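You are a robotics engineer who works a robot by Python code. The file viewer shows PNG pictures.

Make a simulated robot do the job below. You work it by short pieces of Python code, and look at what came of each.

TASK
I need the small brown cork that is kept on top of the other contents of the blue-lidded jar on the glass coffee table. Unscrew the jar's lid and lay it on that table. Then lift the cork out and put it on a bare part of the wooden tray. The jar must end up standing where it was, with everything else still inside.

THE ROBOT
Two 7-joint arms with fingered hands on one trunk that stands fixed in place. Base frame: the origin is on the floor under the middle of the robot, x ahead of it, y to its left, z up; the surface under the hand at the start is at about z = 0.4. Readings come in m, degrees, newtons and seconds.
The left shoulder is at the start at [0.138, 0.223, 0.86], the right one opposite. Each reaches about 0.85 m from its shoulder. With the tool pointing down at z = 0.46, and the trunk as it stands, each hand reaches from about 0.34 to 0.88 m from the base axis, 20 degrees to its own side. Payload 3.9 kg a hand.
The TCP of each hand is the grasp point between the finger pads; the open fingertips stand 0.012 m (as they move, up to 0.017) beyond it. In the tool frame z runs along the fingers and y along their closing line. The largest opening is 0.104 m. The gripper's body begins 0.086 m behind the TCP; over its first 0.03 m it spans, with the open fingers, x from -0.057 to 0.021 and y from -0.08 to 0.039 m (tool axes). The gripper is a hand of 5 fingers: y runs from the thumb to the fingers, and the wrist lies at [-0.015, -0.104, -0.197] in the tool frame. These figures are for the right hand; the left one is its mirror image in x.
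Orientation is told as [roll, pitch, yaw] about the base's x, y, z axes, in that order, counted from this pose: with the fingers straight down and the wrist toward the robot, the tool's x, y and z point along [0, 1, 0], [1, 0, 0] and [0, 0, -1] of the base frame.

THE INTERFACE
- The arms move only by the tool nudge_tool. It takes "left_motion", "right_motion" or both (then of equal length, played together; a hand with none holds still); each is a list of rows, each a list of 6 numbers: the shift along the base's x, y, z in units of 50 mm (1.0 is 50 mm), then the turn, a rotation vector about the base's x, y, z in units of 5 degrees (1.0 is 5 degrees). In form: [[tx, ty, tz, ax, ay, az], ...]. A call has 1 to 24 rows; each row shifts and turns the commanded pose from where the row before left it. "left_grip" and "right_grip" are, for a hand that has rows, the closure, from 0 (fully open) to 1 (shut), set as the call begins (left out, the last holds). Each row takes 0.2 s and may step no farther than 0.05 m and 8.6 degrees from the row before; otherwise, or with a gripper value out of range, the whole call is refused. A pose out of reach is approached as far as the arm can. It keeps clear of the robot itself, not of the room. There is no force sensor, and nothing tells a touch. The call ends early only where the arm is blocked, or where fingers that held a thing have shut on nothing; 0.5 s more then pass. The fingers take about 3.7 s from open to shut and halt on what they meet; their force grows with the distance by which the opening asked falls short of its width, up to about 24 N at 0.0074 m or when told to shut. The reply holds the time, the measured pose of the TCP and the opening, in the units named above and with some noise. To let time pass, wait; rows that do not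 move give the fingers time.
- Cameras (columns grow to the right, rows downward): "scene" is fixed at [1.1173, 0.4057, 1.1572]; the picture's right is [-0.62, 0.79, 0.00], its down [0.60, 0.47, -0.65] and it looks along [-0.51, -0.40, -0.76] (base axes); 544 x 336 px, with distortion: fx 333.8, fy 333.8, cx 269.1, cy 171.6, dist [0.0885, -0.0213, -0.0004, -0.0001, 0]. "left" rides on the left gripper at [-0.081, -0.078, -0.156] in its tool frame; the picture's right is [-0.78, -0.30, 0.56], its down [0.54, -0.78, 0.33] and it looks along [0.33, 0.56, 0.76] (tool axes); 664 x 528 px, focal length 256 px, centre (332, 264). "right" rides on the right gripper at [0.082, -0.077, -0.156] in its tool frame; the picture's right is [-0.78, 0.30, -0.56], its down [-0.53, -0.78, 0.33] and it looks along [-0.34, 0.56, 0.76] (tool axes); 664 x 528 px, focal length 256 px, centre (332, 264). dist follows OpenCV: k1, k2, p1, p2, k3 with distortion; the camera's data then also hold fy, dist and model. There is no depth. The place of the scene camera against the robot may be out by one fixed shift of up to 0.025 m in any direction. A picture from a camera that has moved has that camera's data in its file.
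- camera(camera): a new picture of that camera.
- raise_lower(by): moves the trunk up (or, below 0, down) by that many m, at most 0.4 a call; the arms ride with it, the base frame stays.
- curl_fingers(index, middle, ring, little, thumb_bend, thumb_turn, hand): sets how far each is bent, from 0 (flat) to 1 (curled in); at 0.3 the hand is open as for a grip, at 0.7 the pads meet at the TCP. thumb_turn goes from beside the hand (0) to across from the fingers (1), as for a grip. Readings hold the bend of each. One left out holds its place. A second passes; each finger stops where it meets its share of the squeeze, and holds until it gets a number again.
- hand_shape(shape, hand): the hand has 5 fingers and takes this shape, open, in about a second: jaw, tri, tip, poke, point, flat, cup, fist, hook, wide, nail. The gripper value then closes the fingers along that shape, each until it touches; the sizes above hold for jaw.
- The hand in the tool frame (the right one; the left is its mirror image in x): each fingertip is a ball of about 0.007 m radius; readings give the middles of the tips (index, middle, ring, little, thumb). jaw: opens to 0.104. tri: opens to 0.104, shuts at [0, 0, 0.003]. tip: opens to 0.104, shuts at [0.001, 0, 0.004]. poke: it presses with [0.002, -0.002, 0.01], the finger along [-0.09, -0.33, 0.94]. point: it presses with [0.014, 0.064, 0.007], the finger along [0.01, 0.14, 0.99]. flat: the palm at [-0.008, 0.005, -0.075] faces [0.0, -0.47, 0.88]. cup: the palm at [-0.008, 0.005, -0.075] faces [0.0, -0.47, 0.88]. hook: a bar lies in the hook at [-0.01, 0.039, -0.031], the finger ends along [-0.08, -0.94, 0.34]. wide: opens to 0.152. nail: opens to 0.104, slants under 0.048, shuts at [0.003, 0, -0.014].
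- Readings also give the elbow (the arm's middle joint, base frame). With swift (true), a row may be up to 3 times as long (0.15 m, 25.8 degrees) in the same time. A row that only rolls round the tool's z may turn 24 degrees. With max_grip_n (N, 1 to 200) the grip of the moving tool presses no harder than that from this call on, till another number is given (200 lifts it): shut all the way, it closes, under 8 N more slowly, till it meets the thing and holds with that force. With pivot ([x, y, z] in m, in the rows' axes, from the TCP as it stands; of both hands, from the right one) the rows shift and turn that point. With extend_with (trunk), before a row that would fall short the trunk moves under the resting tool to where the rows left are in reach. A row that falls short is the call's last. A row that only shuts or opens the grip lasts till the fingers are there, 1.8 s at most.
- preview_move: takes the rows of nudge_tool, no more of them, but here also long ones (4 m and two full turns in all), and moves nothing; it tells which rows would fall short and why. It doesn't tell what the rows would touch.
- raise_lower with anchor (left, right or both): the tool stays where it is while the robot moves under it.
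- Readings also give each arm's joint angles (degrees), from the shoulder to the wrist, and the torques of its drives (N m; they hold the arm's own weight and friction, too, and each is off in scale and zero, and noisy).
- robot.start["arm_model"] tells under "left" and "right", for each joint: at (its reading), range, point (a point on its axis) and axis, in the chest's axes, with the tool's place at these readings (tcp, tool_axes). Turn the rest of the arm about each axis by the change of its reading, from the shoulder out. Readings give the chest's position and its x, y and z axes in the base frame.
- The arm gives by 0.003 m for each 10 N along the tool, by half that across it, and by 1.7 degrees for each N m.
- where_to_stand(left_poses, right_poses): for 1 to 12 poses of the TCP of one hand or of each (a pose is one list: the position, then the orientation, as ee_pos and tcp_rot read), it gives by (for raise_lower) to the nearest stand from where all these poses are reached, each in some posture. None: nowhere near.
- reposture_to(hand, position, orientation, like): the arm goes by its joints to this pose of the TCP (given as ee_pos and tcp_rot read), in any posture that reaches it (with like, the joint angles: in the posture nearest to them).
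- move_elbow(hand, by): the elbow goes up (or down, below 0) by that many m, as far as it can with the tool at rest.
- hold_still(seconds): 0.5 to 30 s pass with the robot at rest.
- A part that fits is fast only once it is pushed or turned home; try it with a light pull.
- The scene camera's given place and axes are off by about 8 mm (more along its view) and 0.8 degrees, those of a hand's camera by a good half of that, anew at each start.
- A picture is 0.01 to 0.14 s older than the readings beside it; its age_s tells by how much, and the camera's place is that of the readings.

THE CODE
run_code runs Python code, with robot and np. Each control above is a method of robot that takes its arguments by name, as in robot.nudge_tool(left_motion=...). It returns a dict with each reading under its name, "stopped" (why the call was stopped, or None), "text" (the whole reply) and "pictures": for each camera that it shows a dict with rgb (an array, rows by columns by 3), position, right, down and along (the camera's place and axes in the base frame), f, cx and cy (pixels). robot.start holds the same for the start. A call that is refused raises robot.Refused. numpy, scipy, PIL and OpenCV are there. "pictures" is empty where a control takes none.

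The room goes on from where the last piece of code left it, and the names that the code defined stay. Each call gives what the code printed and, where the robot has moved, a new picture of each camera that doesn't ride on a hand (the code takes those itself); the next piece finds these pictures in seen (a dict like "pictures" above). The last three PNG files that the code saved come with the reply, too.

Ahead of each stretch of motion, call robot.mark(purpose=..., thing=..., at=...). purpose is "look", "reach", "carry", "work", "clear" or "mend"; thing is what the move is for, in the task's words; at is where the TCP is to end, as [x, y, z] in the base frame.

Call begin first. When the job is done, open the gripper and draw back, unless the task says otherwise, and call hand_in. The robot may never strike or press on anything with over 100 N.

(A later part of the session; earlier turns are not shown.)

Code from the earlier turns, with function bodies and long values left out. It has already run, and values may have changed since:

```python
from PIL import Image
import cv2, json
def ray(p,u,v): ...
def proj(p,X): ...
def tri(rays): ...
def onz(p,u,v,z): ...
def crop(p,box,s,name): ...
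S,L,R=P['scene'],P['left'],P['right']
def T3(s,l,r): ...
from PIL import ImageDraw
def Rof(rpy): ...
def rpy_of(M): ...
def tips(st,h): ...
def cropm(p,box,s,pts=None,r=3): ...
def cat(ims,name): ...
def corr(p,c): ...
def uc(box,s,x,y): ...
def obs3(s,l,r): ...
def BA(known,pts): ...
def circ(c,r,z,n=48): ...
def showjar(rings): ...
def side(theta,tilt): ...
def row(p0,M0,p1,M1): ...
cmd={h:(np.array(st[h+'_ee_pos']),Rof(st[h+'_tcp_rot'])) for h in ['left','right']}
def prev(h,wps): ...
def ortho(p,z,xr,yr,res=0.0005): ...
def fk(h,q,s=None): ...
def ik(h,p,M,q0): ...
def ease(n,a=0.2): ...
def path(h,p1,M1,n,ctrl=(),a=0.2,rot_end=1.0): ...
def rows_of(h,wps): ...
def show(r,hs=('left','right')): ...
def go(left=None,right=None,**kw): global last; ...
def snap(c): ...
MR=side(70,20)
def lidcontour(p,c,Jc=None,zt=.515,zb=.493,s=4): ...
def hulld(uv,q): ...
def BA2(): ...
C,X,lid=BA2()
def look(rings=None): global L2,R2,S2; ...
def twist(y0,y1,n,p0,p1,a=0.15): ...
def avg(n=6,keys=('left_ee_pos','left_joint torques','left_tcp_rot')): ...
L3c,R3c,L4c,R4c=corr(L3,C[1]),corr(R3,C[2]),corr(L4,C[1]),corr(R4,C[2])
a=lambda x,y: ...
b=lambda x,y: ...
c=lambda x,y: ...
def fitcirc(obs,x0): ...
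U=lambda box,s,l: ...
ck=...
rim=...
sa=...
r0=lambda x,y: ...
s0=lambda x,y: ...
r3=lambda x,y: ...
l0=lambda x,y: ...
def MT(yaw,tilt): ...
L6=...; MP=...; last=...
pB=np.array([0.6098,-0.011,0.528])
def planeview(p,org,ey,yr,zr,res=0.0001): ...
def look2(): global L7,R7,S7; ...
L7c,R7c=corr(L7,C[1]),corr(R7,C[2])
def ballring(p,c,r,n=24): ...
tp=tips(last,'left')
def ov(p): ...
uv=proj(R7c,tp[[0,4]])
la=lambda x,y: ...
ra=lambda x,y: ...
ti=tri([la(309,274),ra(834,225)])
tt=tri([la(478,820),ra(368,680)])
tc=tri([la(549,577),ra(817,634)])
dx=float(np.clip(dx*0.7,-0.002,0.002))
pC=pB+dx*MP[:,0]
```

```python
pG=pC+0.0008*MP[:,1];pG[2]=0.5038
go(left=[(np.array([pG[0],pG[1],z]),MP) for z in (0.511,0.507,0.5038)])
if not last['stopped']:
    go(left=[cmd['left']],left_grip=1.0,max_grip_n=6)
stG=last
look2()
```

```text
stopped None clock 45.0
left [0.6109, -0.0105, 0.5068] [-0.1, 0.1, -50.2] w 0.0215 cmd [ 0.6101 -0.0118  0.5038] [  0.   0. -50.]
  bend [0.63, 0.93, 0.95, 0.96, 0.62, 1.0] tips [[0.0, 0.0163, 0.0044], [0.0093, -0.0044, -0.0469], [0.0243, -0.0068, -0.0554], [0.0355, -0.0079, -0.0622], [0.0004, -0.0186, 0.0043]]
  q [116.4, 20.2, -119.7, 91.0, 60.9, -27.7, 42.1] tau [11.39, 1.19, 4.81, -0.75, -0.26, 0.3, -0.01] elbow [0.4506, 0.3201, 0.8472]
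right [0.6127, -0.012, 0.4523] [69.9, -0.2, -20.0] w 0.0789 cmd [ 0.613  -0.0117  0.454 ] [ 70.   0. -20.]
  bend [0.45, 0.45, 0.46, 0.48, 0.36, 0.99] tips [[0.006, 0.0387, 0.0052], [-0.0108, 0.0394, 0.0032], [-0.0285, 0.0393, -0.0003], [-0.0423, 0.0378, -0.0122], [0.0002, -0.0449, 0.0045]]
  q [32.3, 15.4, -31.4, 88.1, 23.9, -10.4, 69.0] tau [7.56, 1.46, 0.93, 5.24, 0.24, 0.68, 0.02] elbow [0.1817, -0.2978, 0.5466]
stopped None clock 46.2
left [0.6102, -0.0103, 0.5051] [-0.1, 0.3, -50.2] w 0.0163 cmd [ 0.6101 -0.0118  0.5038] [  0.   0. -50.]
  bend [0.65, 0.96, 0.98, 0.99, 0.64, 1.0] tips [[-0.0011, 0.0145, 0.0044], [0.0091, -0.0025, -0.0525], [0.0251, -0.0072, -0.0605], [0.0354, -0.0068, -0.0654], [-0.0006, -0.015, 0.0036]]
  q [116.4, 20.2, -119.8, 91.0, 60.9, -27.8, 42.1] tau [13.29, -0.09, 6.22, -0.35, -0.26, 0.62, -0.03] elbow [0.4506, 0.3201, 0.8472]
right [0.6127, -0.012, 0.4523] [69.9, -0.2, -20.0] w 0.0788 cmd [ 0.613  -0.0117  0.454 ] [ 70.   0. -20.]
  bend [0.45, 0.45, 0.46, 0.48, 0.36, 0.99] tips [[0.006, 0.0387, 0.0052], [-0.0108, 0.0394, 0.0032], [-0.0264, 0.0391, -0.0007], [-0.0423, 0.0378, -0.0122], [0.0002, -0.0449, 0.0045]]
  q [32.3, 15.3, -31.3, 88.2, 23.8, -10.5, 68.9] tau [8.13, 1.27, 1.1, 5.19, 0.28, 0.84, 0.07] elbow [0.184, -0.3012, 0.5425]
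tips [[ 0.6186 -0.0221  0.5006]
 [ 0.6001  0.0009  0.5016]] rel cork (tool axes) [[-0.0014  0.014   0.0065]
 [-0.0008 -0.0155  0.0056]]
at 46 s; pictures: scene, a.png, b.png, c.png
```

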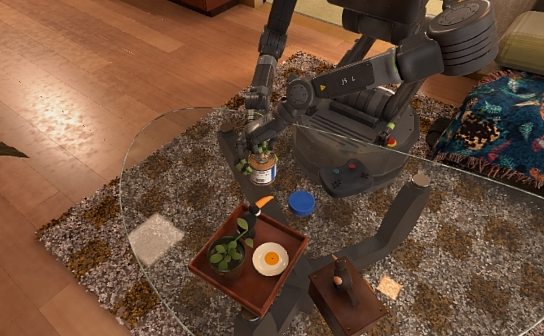

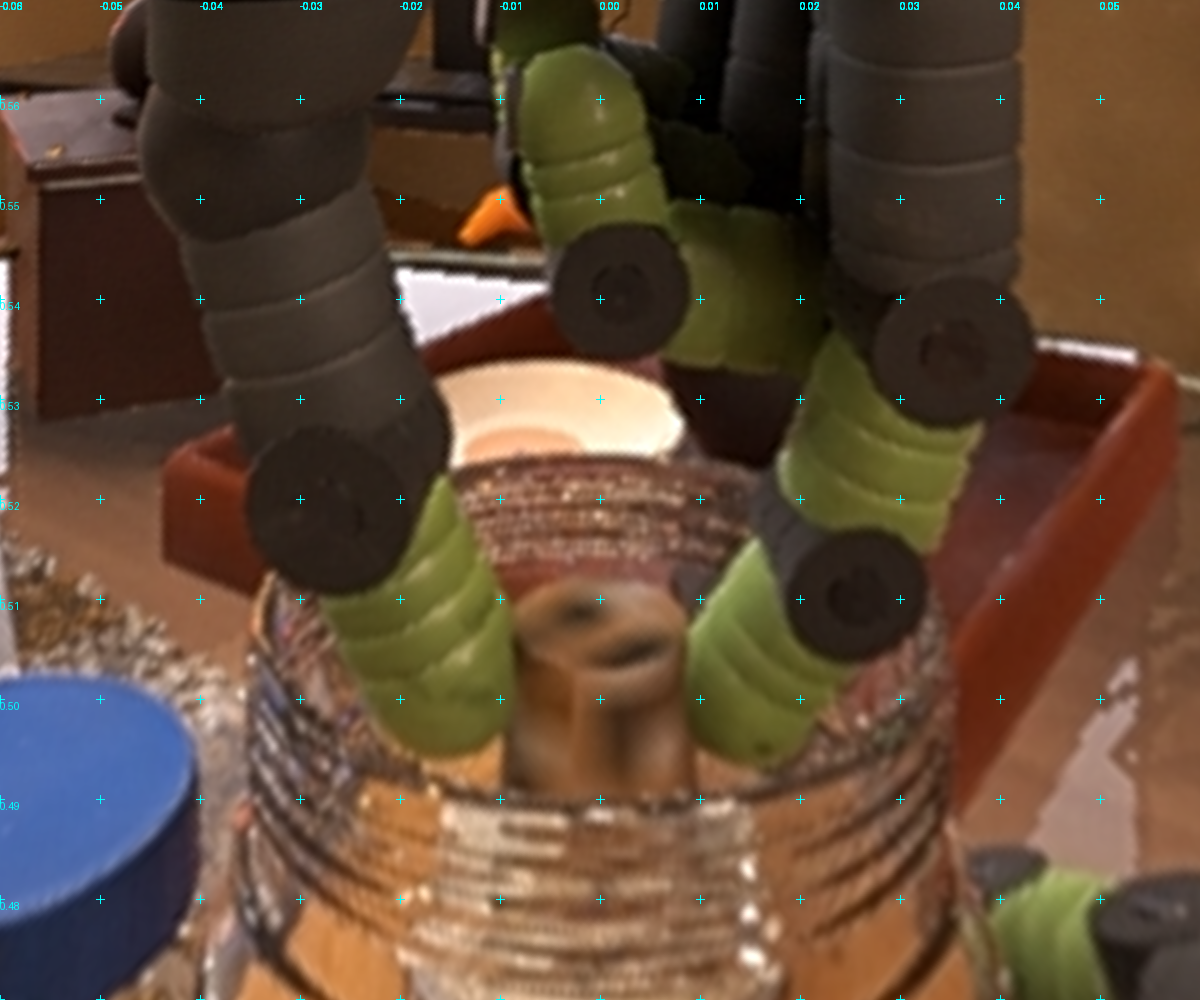

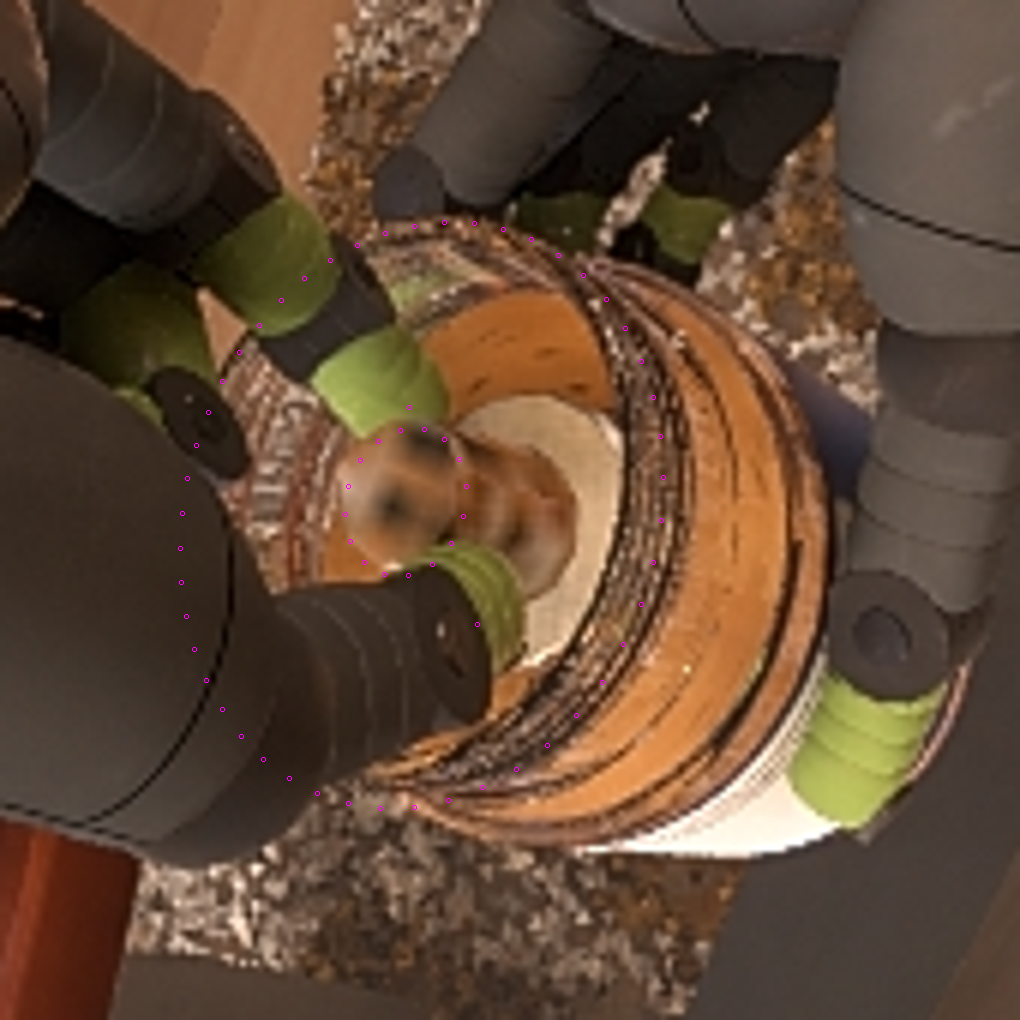

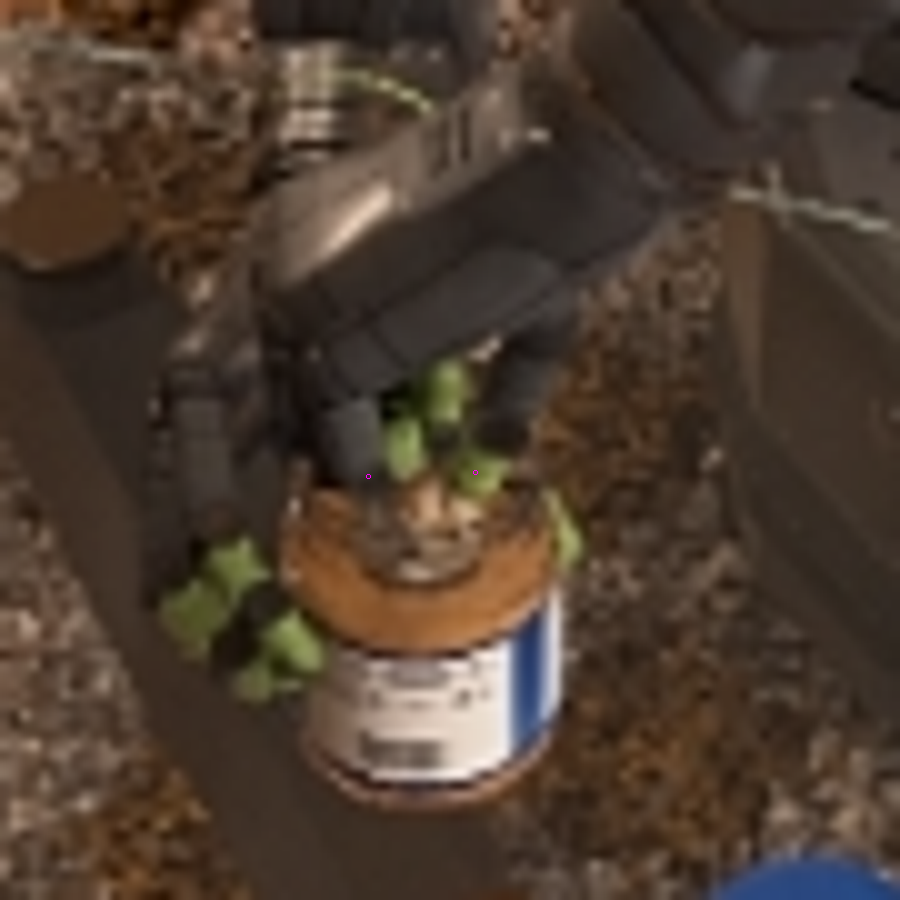

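```python
robot.mark(purpose='carry',thing='the cork',at=[0.753,0.157,0.427])
go(left=[(np.array([pG[0],pG[1],z]),MP) for z in (0.508,0.515,0.523,0.532,0.543,0.553)])
S8,L8,R8=snap('scene'),snap('left'),snap('right');st8=last
planeview(corr(R8,C[2]),ck,MP[:,1],(-.06,.06),(.47,.57)).save('a.png')
cropm(L8,(0,0,664,528),2).save('b.png')
print('leaf',tri([s0(748,728),r0(275,142),l0(795,336),ray(L3c,*uc((0,0),2,395,83))]),tri([s0(728,669),ray(L3c,*uc((0,0),2,470,35))]))
for yaw in (-55,-50,-45,-40):
    print(yaw);prev('left',[([0.68,0.16,0.56],MT(yaw,0)),([0.753,0.165,0.48],MT(yaw,0)),([0.755,0.155,0.421],MT(yaw,0))])
```

```text
stopped None clock 47.9
left [0.6089, -0.0107, 0.5527] [-0.1, 0.3, -50.2] w 0.0152 cmd [ 0.6101 -0.0118  0.553 ] [  0.   0. -50.]
  bend [0.64, 1.0, 1.0, 1.0, 0.64, 1.0] tips [[0.0, 0.0138, 0.0035], [0.0082, -0.0021, -0.0575], [0.0248, -0.0041, -0.065], [0.0369, -0.0054, -0.0707], [-0.0006, -0.015, 0.0036]]
  q [123.3, 21.6, -119.3, 95.5, 67.6, -30.2, 40.1] tau [13.3, 0.8, 6.14, -0.57, -0.31, 0.52, 0.0] elbow [0.4488, 0.3237, 0.8827]
right [0.6127, -0.0119, 0.4523] [69.9, -0.2, -20.0] w 0.0785 cmd [ 0.613  -0.0117  0.454 ] [ 70.   0. -20.]
  bend [0.45, 0.45, 0.46, 0.48, 0.36, 0.99] tips [[0.006, 0.0387, 0.0052], [-0.0108, 0.0394, 0.0032], [-0.0264, 0.0391, -0.0007], [-0.0423, 0.0378, -0.0122], [0.0004, -0.0466, 0.0045]]
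  q [32.2, 15.3, -31.2, 88.6, 23.7, -10.7, 68.9] tau [7.58, 1.77, 1.36, 5.36, 0.22, 0.78, 0.02] elbow [0.1837, -0.2997, 0.5412]
leaf (array([0.8584, 0.1544, 0.5331]), [0.0011, 0.0003, 0.0015, 0.0015]) (array([0.8276, 0.1085, 0.5285]), [0.0013, 0.0013])
-55
every row is in reach
left fingertips at the last pose, as now bent (base frame): [[0.763, 0.144, 0.418], [0.761, 0.161, 0.48], [0.774, 0.173, 0.488], [0.783, 0.18, 0.493], [0.747, 0.168, 0.419]]
-50
every row is in reach
left fingertips at the last pose, as now bent (base frame): [[0.764, 0.145, 0.418], [0.76, 0.162, 0.48], [0.772, 0.174, 0.488], [0.781, 0.183, 0.493], [0.746, 0.167, 0.419]]
-45
every row is in reach
left fingertips at the last pose, as now bent (base frame): [[0.765, 0.146, 0.418], [0.76, 0.162, 0.48], [0.771, 0.176, 0.488], [0.778, 0.185, 0.493], [0.745, 0.166, 0.419]]
-40
every row is in reach
left fingertips at the last pose, as now bent (base frame): [[0.766, 0.146, 0.418], [0.759, 0.163, 0.48], [0.769, 0.177, 0.488], [0.776, 0.187, 0.493], [0.744, 0.165, 0.419]]
at 48 s; pictures: scene, a.png, b.png
```

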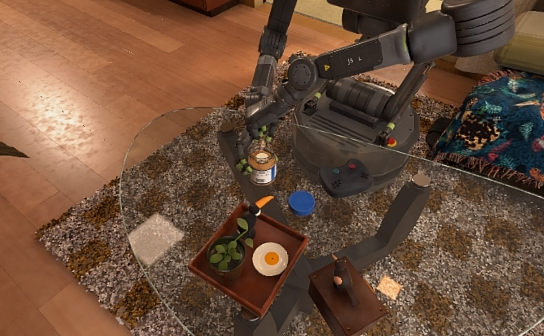

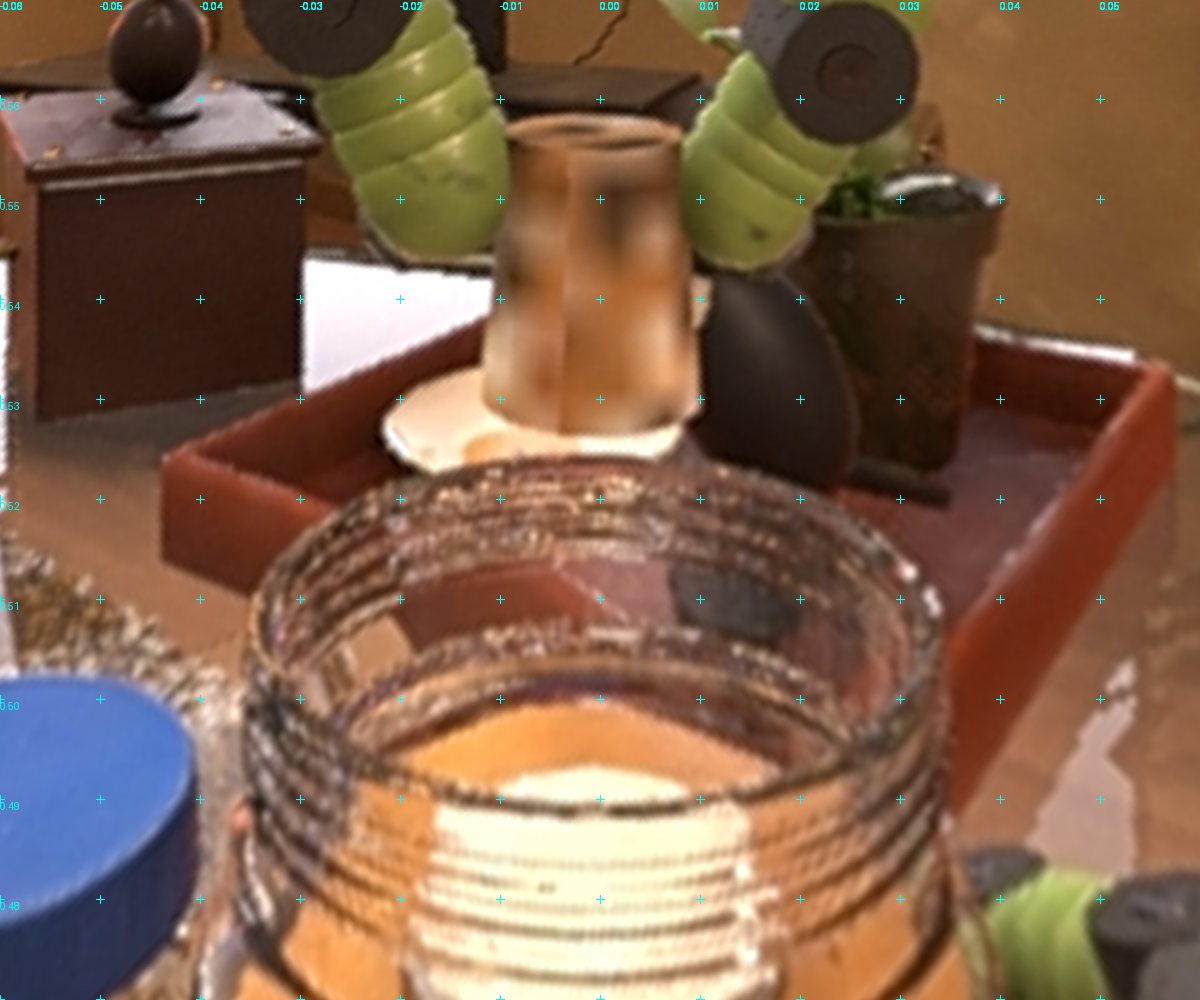

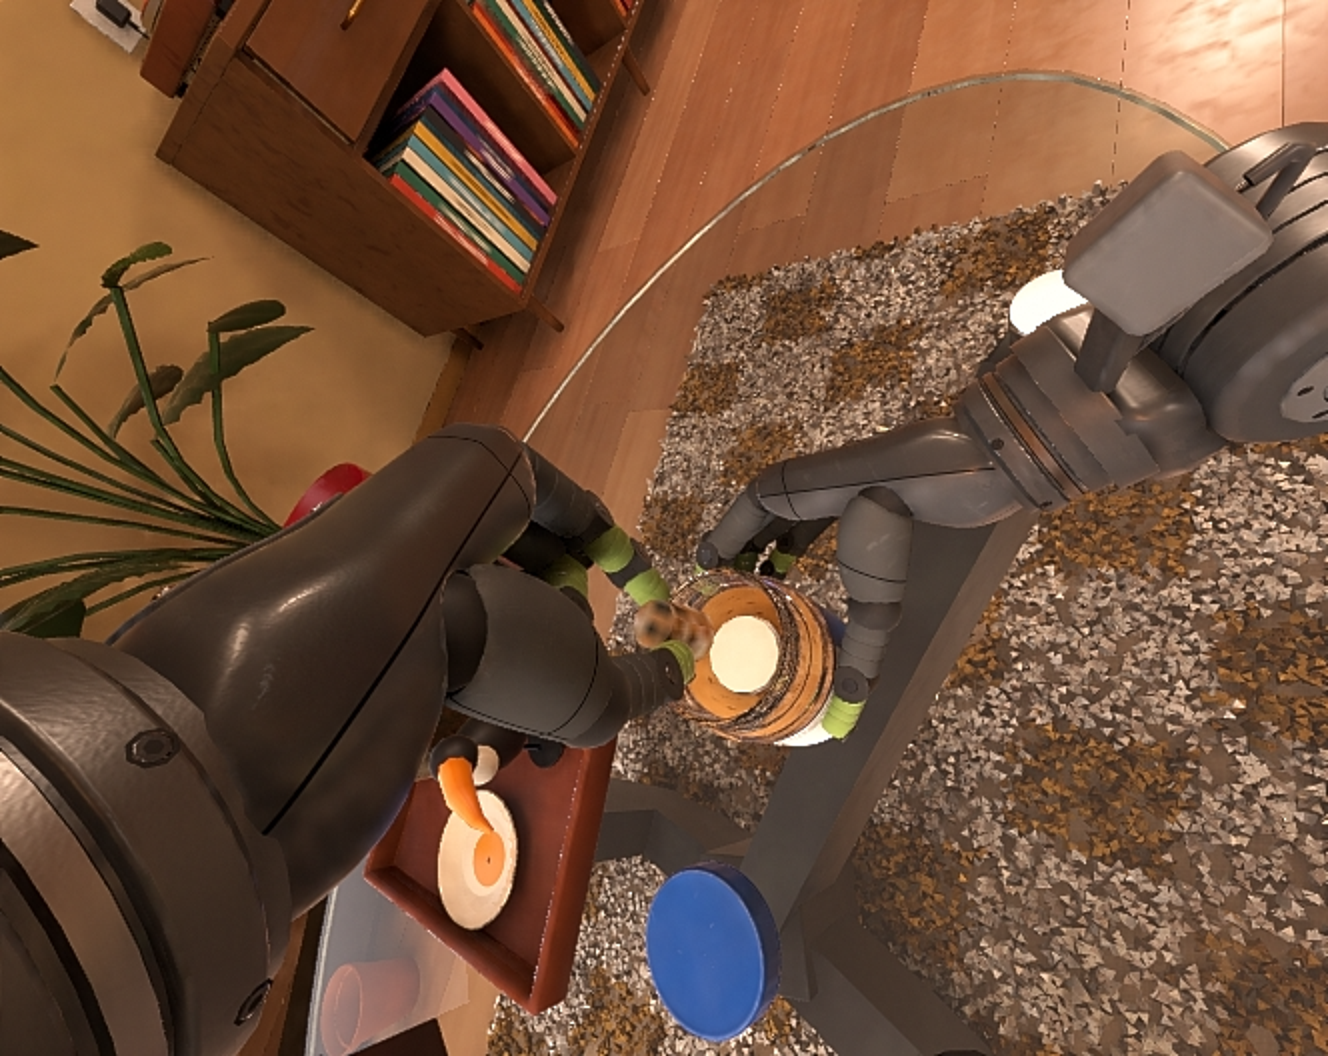

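```python
MTy=MT(-53,0);pT=np.array([0.7505,0.1635,0.441])
w=path('left',pT,MTy,18,ctrl=[[0.62,0.08,0.60],[0.72,0.21,0.61],[0.7505,0.175,0.53],[0.7505,0.166,0.48]],a=0.2)
obs={'beak':[0.7132,0.108,0.502],'beakmid':[0.745,0.097,0.505],'head':[0.767,0.09,0.499],'leaf':[0.8276,0.1085,0.5285]}
hp=np.array([[0,0,.018],[0,.015,.004],[0,.032,-.03],[-.014,.028,-.08],[0,-.027,-.02],[.04,.03,-.04]])
for k,o in obs.items():print(k,min(np.linalg.norm(p+hp@M.T-o,axis=1).min() for p,M in w))
pv=robot.preview_move(left_motion=rows_of('left',w));print(pv['text'])
if 'every row is in reach' in pv['text']:
    go(left=w)
def look3():
    global S9,L9,R9
    S9,L9,R9=snap('scene'),snap('left'),snap('right')
    e=np.array(last['left_ee_pos'])
    pp=np.concatenate([circ(sa,sa[3],sa[2]),circ(e,.011,.404,16),circ([0.7876,0.0834],.019,.4064,16)])
    cropm(corr(L9,C[1]),(220,150,500,440),4,pp,2).save('a.png');cropm(R9,(170,190,300,320),8).save('b.png');cropm(S9,(235,180,335,280),10).save('c.png')
look3()
```

```text
beak 0.05308612419890281
beakmid 0.04069608022965252
head 0.0492511263551179
leaf 0.06713751071566748
every row is in reach
left fingertips at the last pose, as now bent (base frame): [[0.759, 0.153, 0.438], [0.756, 0.17, 0.5], [0.769, 0.182, 0.508], [0.778, 0.19, 0.513], [0.742, 0.176, 0.439]]
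stopped None clock 52.9
left [0.7516, 0.1628, 0.4418] [0.0, 0.4, -53.4] w 0.0152 cmd [0.7505 0.1635 0.441 ] [  0.   0. -53.]
  bend [0.64, 1.0, 1.0, 1.0, 0.64, 1.0] tips [[0.0, 0.0138, 0.0035], [0.0082, -0.0021, -0.0575], [0.0248, -0.0041, -0.065], [0.0369, -0.0054, -0.0707], [-0.001, -0.0165, 0.0028]]
  q [97.3, 21.9, -96.8, 39.6, 120.4, -39.6, -54.0] tau [14.85, 1.34, 4.38, -0.6, 0.45, 0.34, 0.0] elbow [0.4305, 0.3274, 0.7516]
right [0.6127, -0.0119, 0.4524] [70.0, -0.4, -20.1] w 0.0789 cmd [ 0.613  -0.0117  0.454 ] [ 70.   0. -20.]
  bend [0.45, 0.45, 0.46, 0.48, 0.36, 0.99] tips [[0.006, 0.0387, 0.0052], [-0.0108, 0.0394, 0.0032], [-0.0264, 0.0391, -0.0007], [-0.0423, 0.0378, -0.0122], [0.0004, -0.0466, 0.0045]]
  q [32.2, 15.3, -31.3, 88.3, 23.7, -10.4, 68.9] tau [7.41, 0.34, 1.21, 4.96, 0.28, 0.7, 0.05] elbow [0.18, -0.2999, 0.5419]
at 53 s; pictures: scene, a.png, b.png, c.png
```

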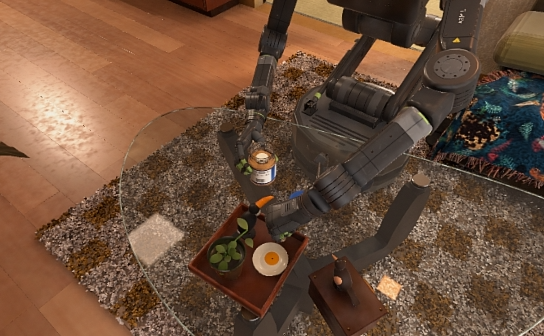

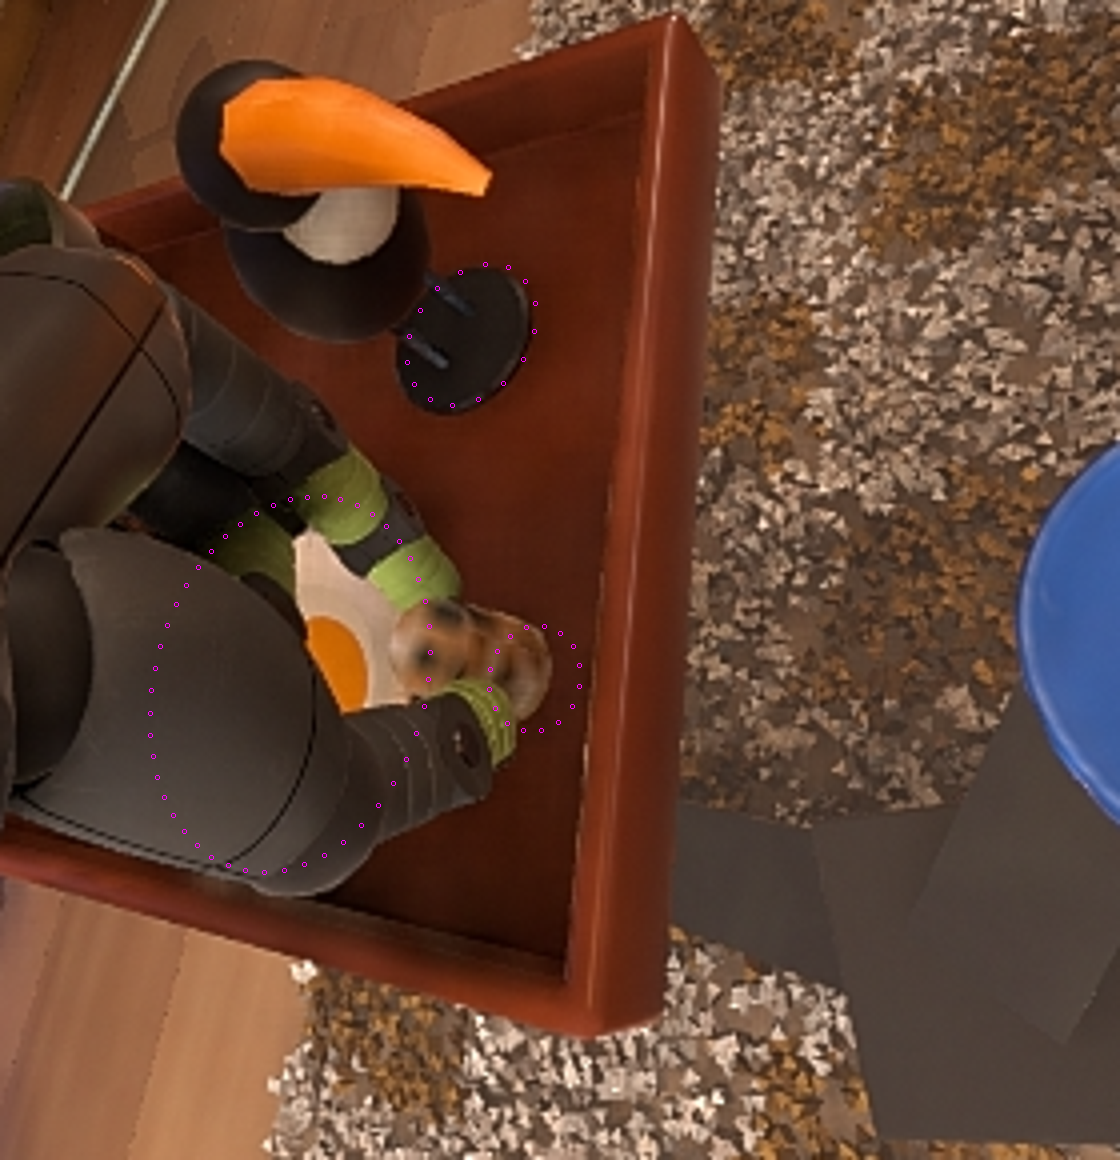

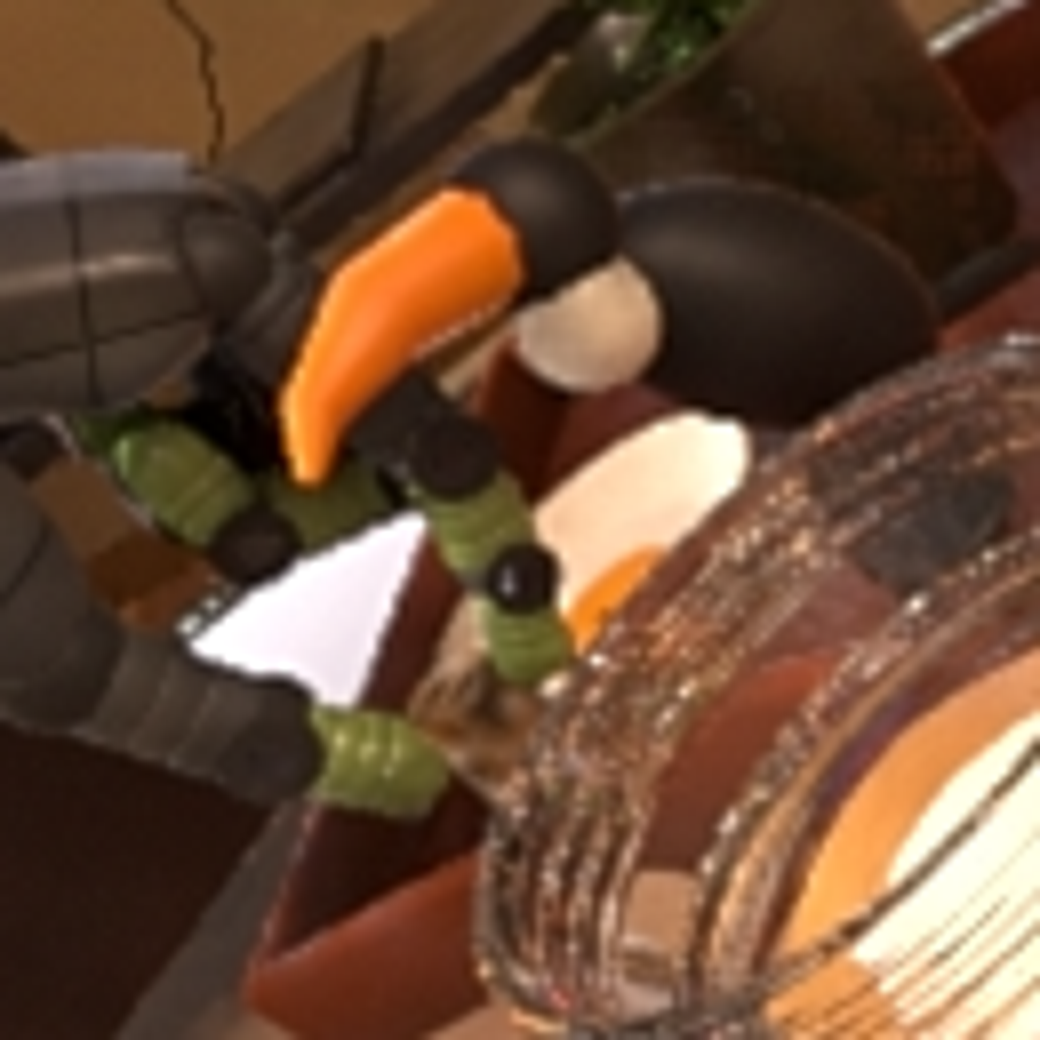

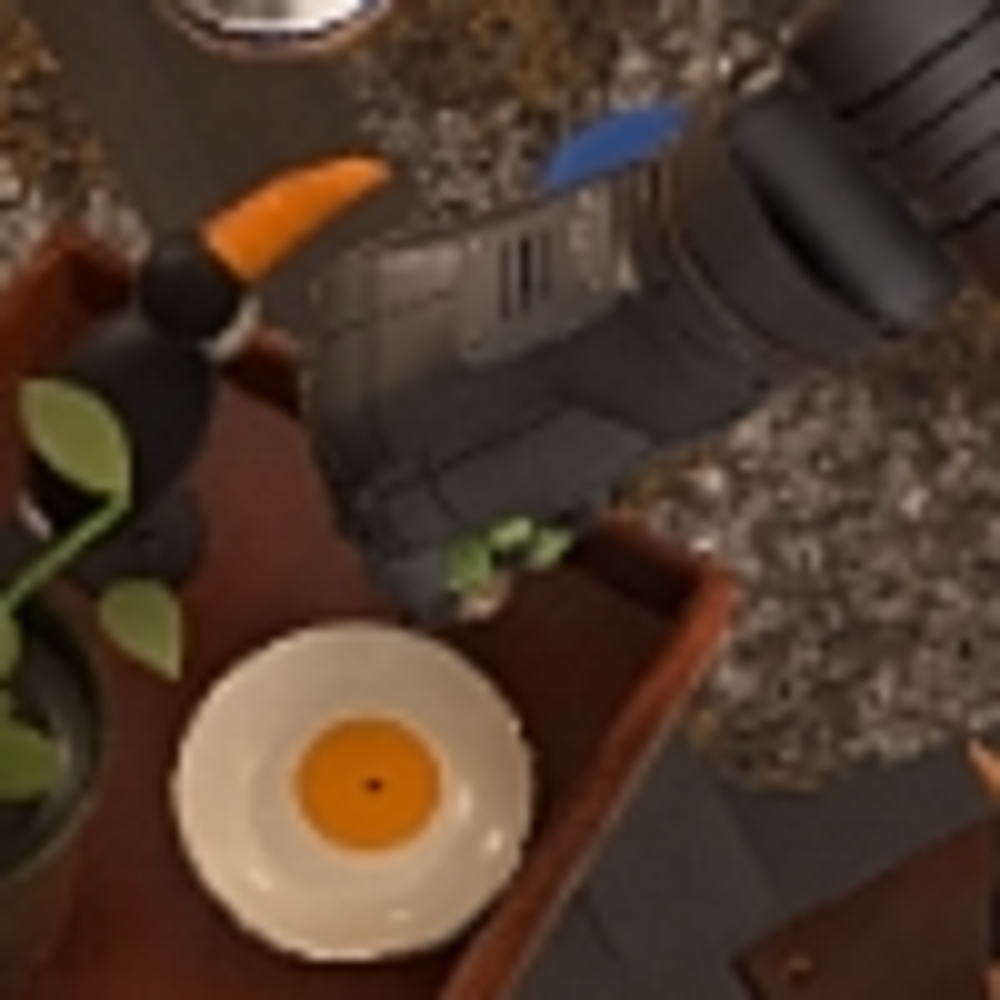

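```python
La=L9
pE=np.array([0.750,0.1615,0.4263])
go(left=[(pT+(pE-pT)*np.array([sx,sx,sz]),MTy) for sx,sz in ((.5,.35),(1,.68),(1,.88),(1,1))])
look3()
cat([cropm(La,(300,275,370,350),10),cropm(L9,(300,275,370,350),10)],'b.png')
```

```text
stopped None clock 54.1
left [0.752, 0.1611, 0.4291] [0.0, 0.3, -53.3] w 0.0152 cmd [0.75   0.1615 0.4263] [  0.   0. -53.]
  bend [0.65, 1.0, 1.0, 1.0, 0.64, 1.0] tips [[0.0, 0.0138, 0.0035], [0.0082, -0.0021, -0.0575], [0.0248, -0.0041, -0.065], [0.0369, -0.0054, -0.0707], [-0.0002, -0.0156, 0.0027]]
  q [95.5, 20.1, -95.3, 36.3, 120.8, -39.6, -56.5] tau [12.84, 0.44, 2.88, 0.07, 0.24, 0.19, -0.09] elbow [0.4277, 0.3158, 0.7433]
right [0.6126, -0.0119, 0.4524] [70.0, -0.4, -20.1] w 0.079 cmd [ 0.613  -0.0117  0.454 ] [ 70.   0. -20.]
  bend [0.45, 0.45, 0.46, 0.48, 0.36, 0.99] tips [[0.006, 0.0387, 0.0052], [-0.0108, 0.0394, 0.0032], [-0.0264, 0.0391, -0.0007], [-0.0423, 0.0378, -0.0122], [0.0004, -0.0466, 0.0045]]
  q [32.2, 15.3, -31.3, 88.2, 23.8, -10.4, 68.9] tau [7.47, 0.39, 0.89, 4.95, 0.3, 0.76, 0.04] elbow [0.18, -0.2999, 0.5419]
at 54 s; pictures: scene, a.png, c.png, b.png
```

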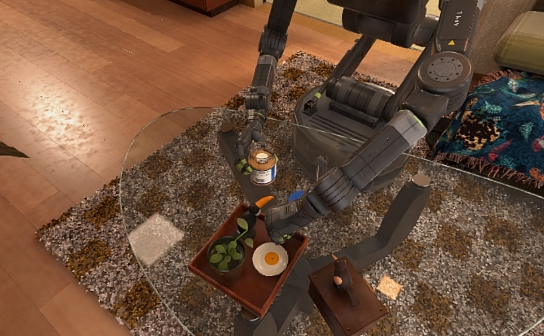

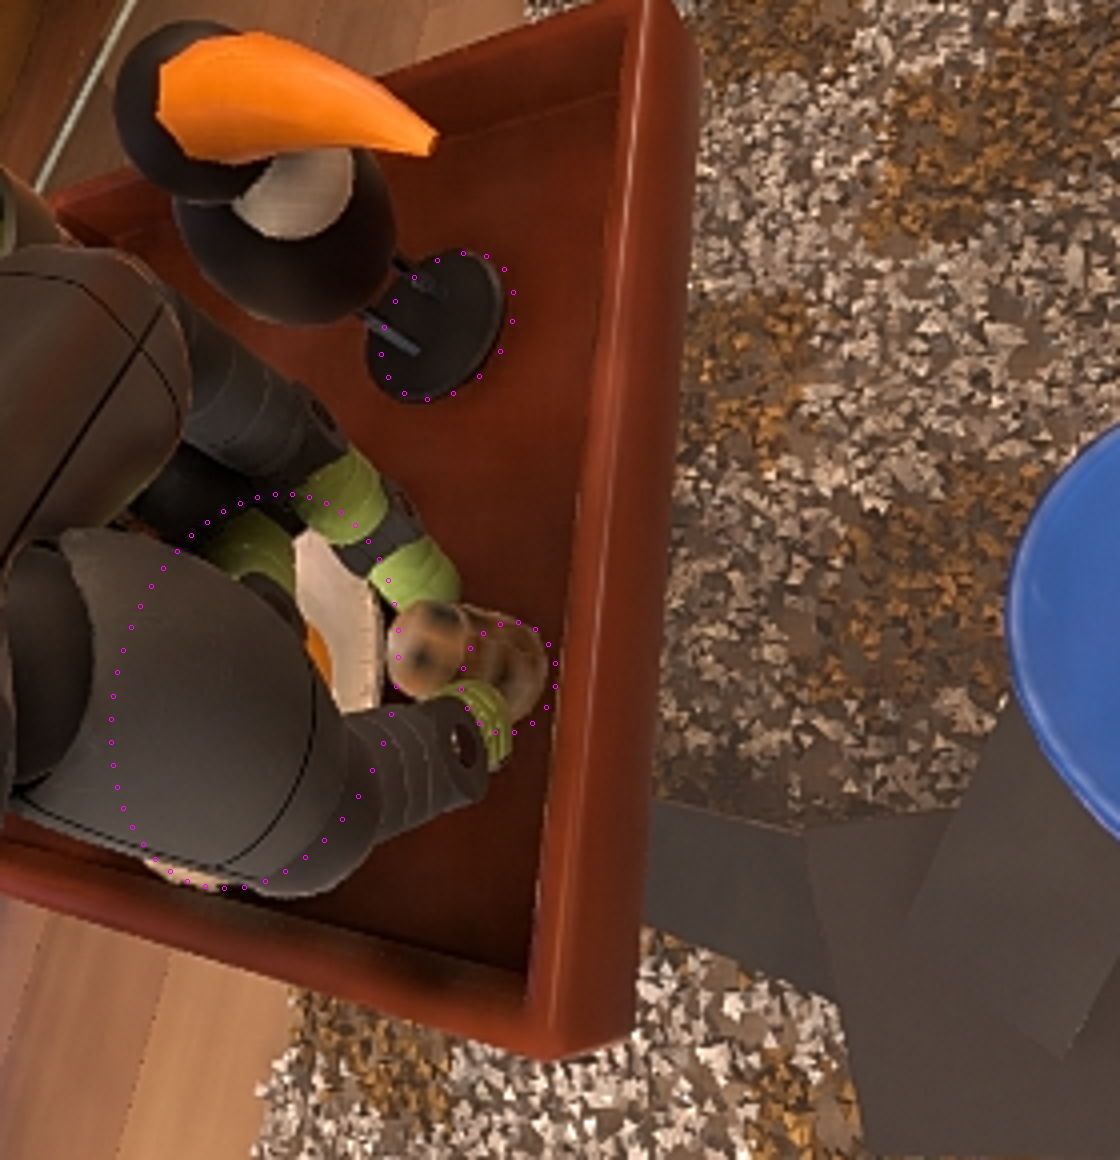

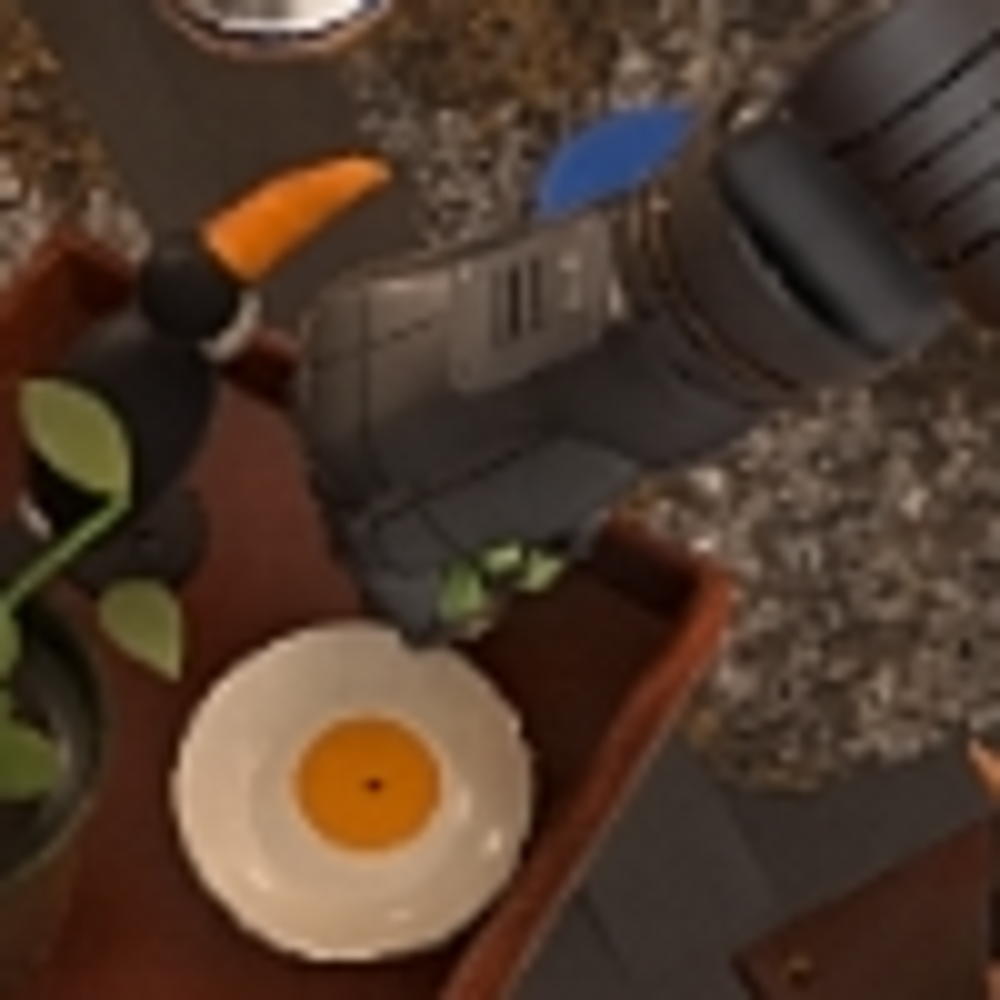

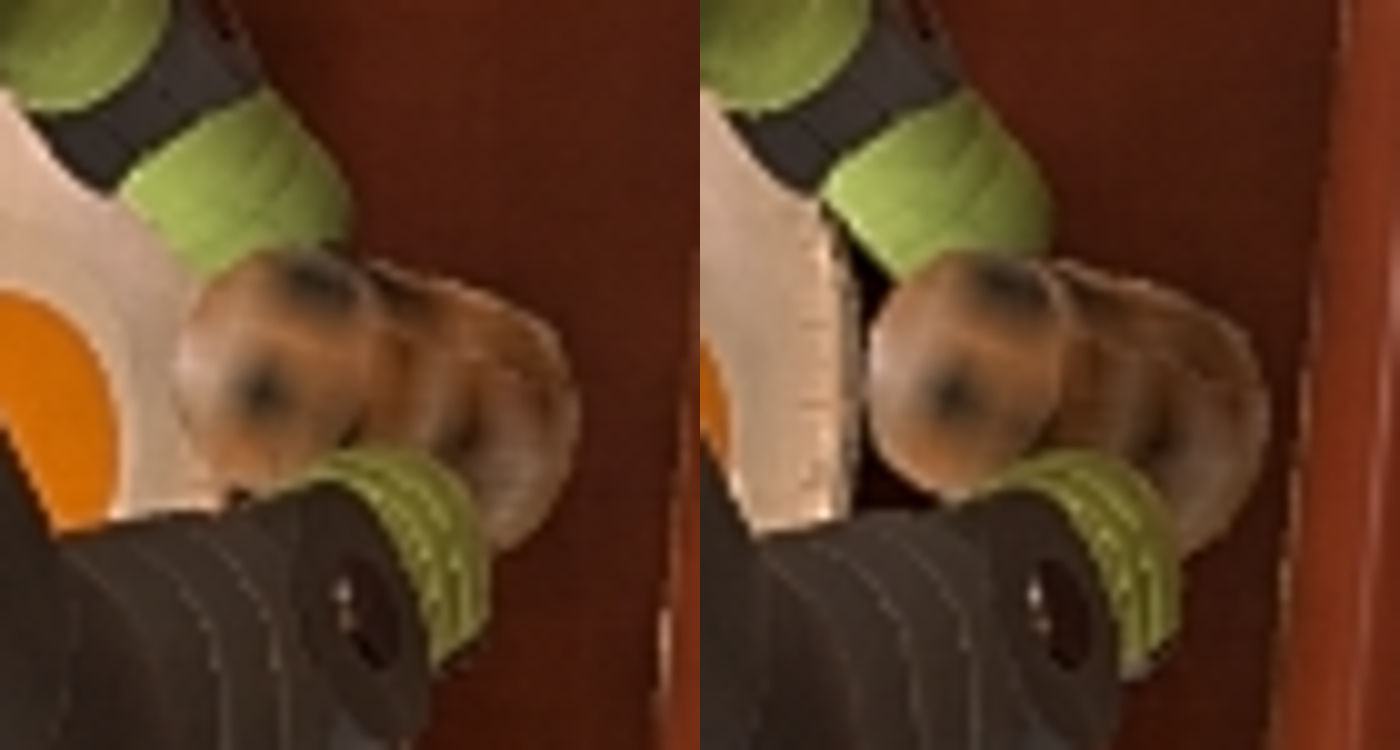

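```python
pL=np.array([0.64,0.24,0.62]);pR=cmd['right'][0]-0.15*MR[:,2]+np.array([0,0,0.05])
robot.mark(purpose='clear',thing='the cork and the jar',at=[float(v) for v in pL])
go(left=[(pE+[0,0,0.0012],MTy)],right=[cmd['right']],left_grip=0.73,right_grip=0.0)
print(last['left_gripper_width'],last['right_gripper_width'])
if last['left_gripper_width']>0.023 and last['right_gripper_width']>0.095:
    wl=path('left',pL,MTy,14,ctrl=[pE+[0,0,0.06],pE+[0,0.005,0.13],[0.72,0.2,0.60]],a=0.3)
    wr=path('right',pR,MR,14,ctrl=[cmd['right'][0]-0.06*MR[:,2],cmd['right'][0]-0.12*MR[:,2]],a=0.3)
    go(wl,wr)
SA,LA,RA=snap('scene'),snap('left'),snap('right')
cat([cropm(S,(180,120,380,320),4),cropm(SA,(180,120,380,320),4)],'a.png');cropm(LA,(0,0,664,528),2).save('b.png');cropm(RA,(100,150,420,450),3).save('c.png')
```

```text
stopped None clock 54.8
left [0.7499, 0.1621, 0.4283] [0.0, 0.4, -53.4] w 0.0187 cmd [0.75   0.1615 0.4275] [  0.   0. -53.]
  bend [0.62, 1.0, 1.0, 1.0, 0.62, 1.0] tips [[0.0006, 0.0157, 0.0037], [0.0082, -0.0021, -0.0575], [0.0248, -0.0041, -0.065], [0.0369, -0.0054, -0.0707], [0.0, -0.0181, 0.0026]]
  q [95.6, 20.3, -95.4, 36.7, 120.5, -39.6, -56.1] tau [14.48, 1.02, 4.05, -0.11, 0.52, 0.31, -0.03] elbow [0.429, 0.3157, 0.739]
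right [0.6127, -0.012, 0.4521] [69.9, -0.1, -19.9] w 0.0823 cmd [ 0.613  -0.0117  0.454 ] [ 70.   0. -20.]
  bend [0.43, 0.43, 0.44, 0.47, 0.35, 0.99] tips [[0.0062, 0.0416, 0.0054], [-0.0113, 0.0423, 0.004], [-0.0268, 0.0408, -0.0001], [-0.0416, 0.0399, -0.0127], [-0.0006, -0.049, 0.0043]]
  q [32.3, 15.3, -31.3, 88.3, 23.9, -10.6, 69.0] tau [7.75, 1.8, 1.28, 5.4, 0.17, 0.77, -0.02] elbow [0.18, -0.2999, 0.5419]
0.0187 0.0823
at 55 s; pictures: scene, a.png, b.png, c.png
```

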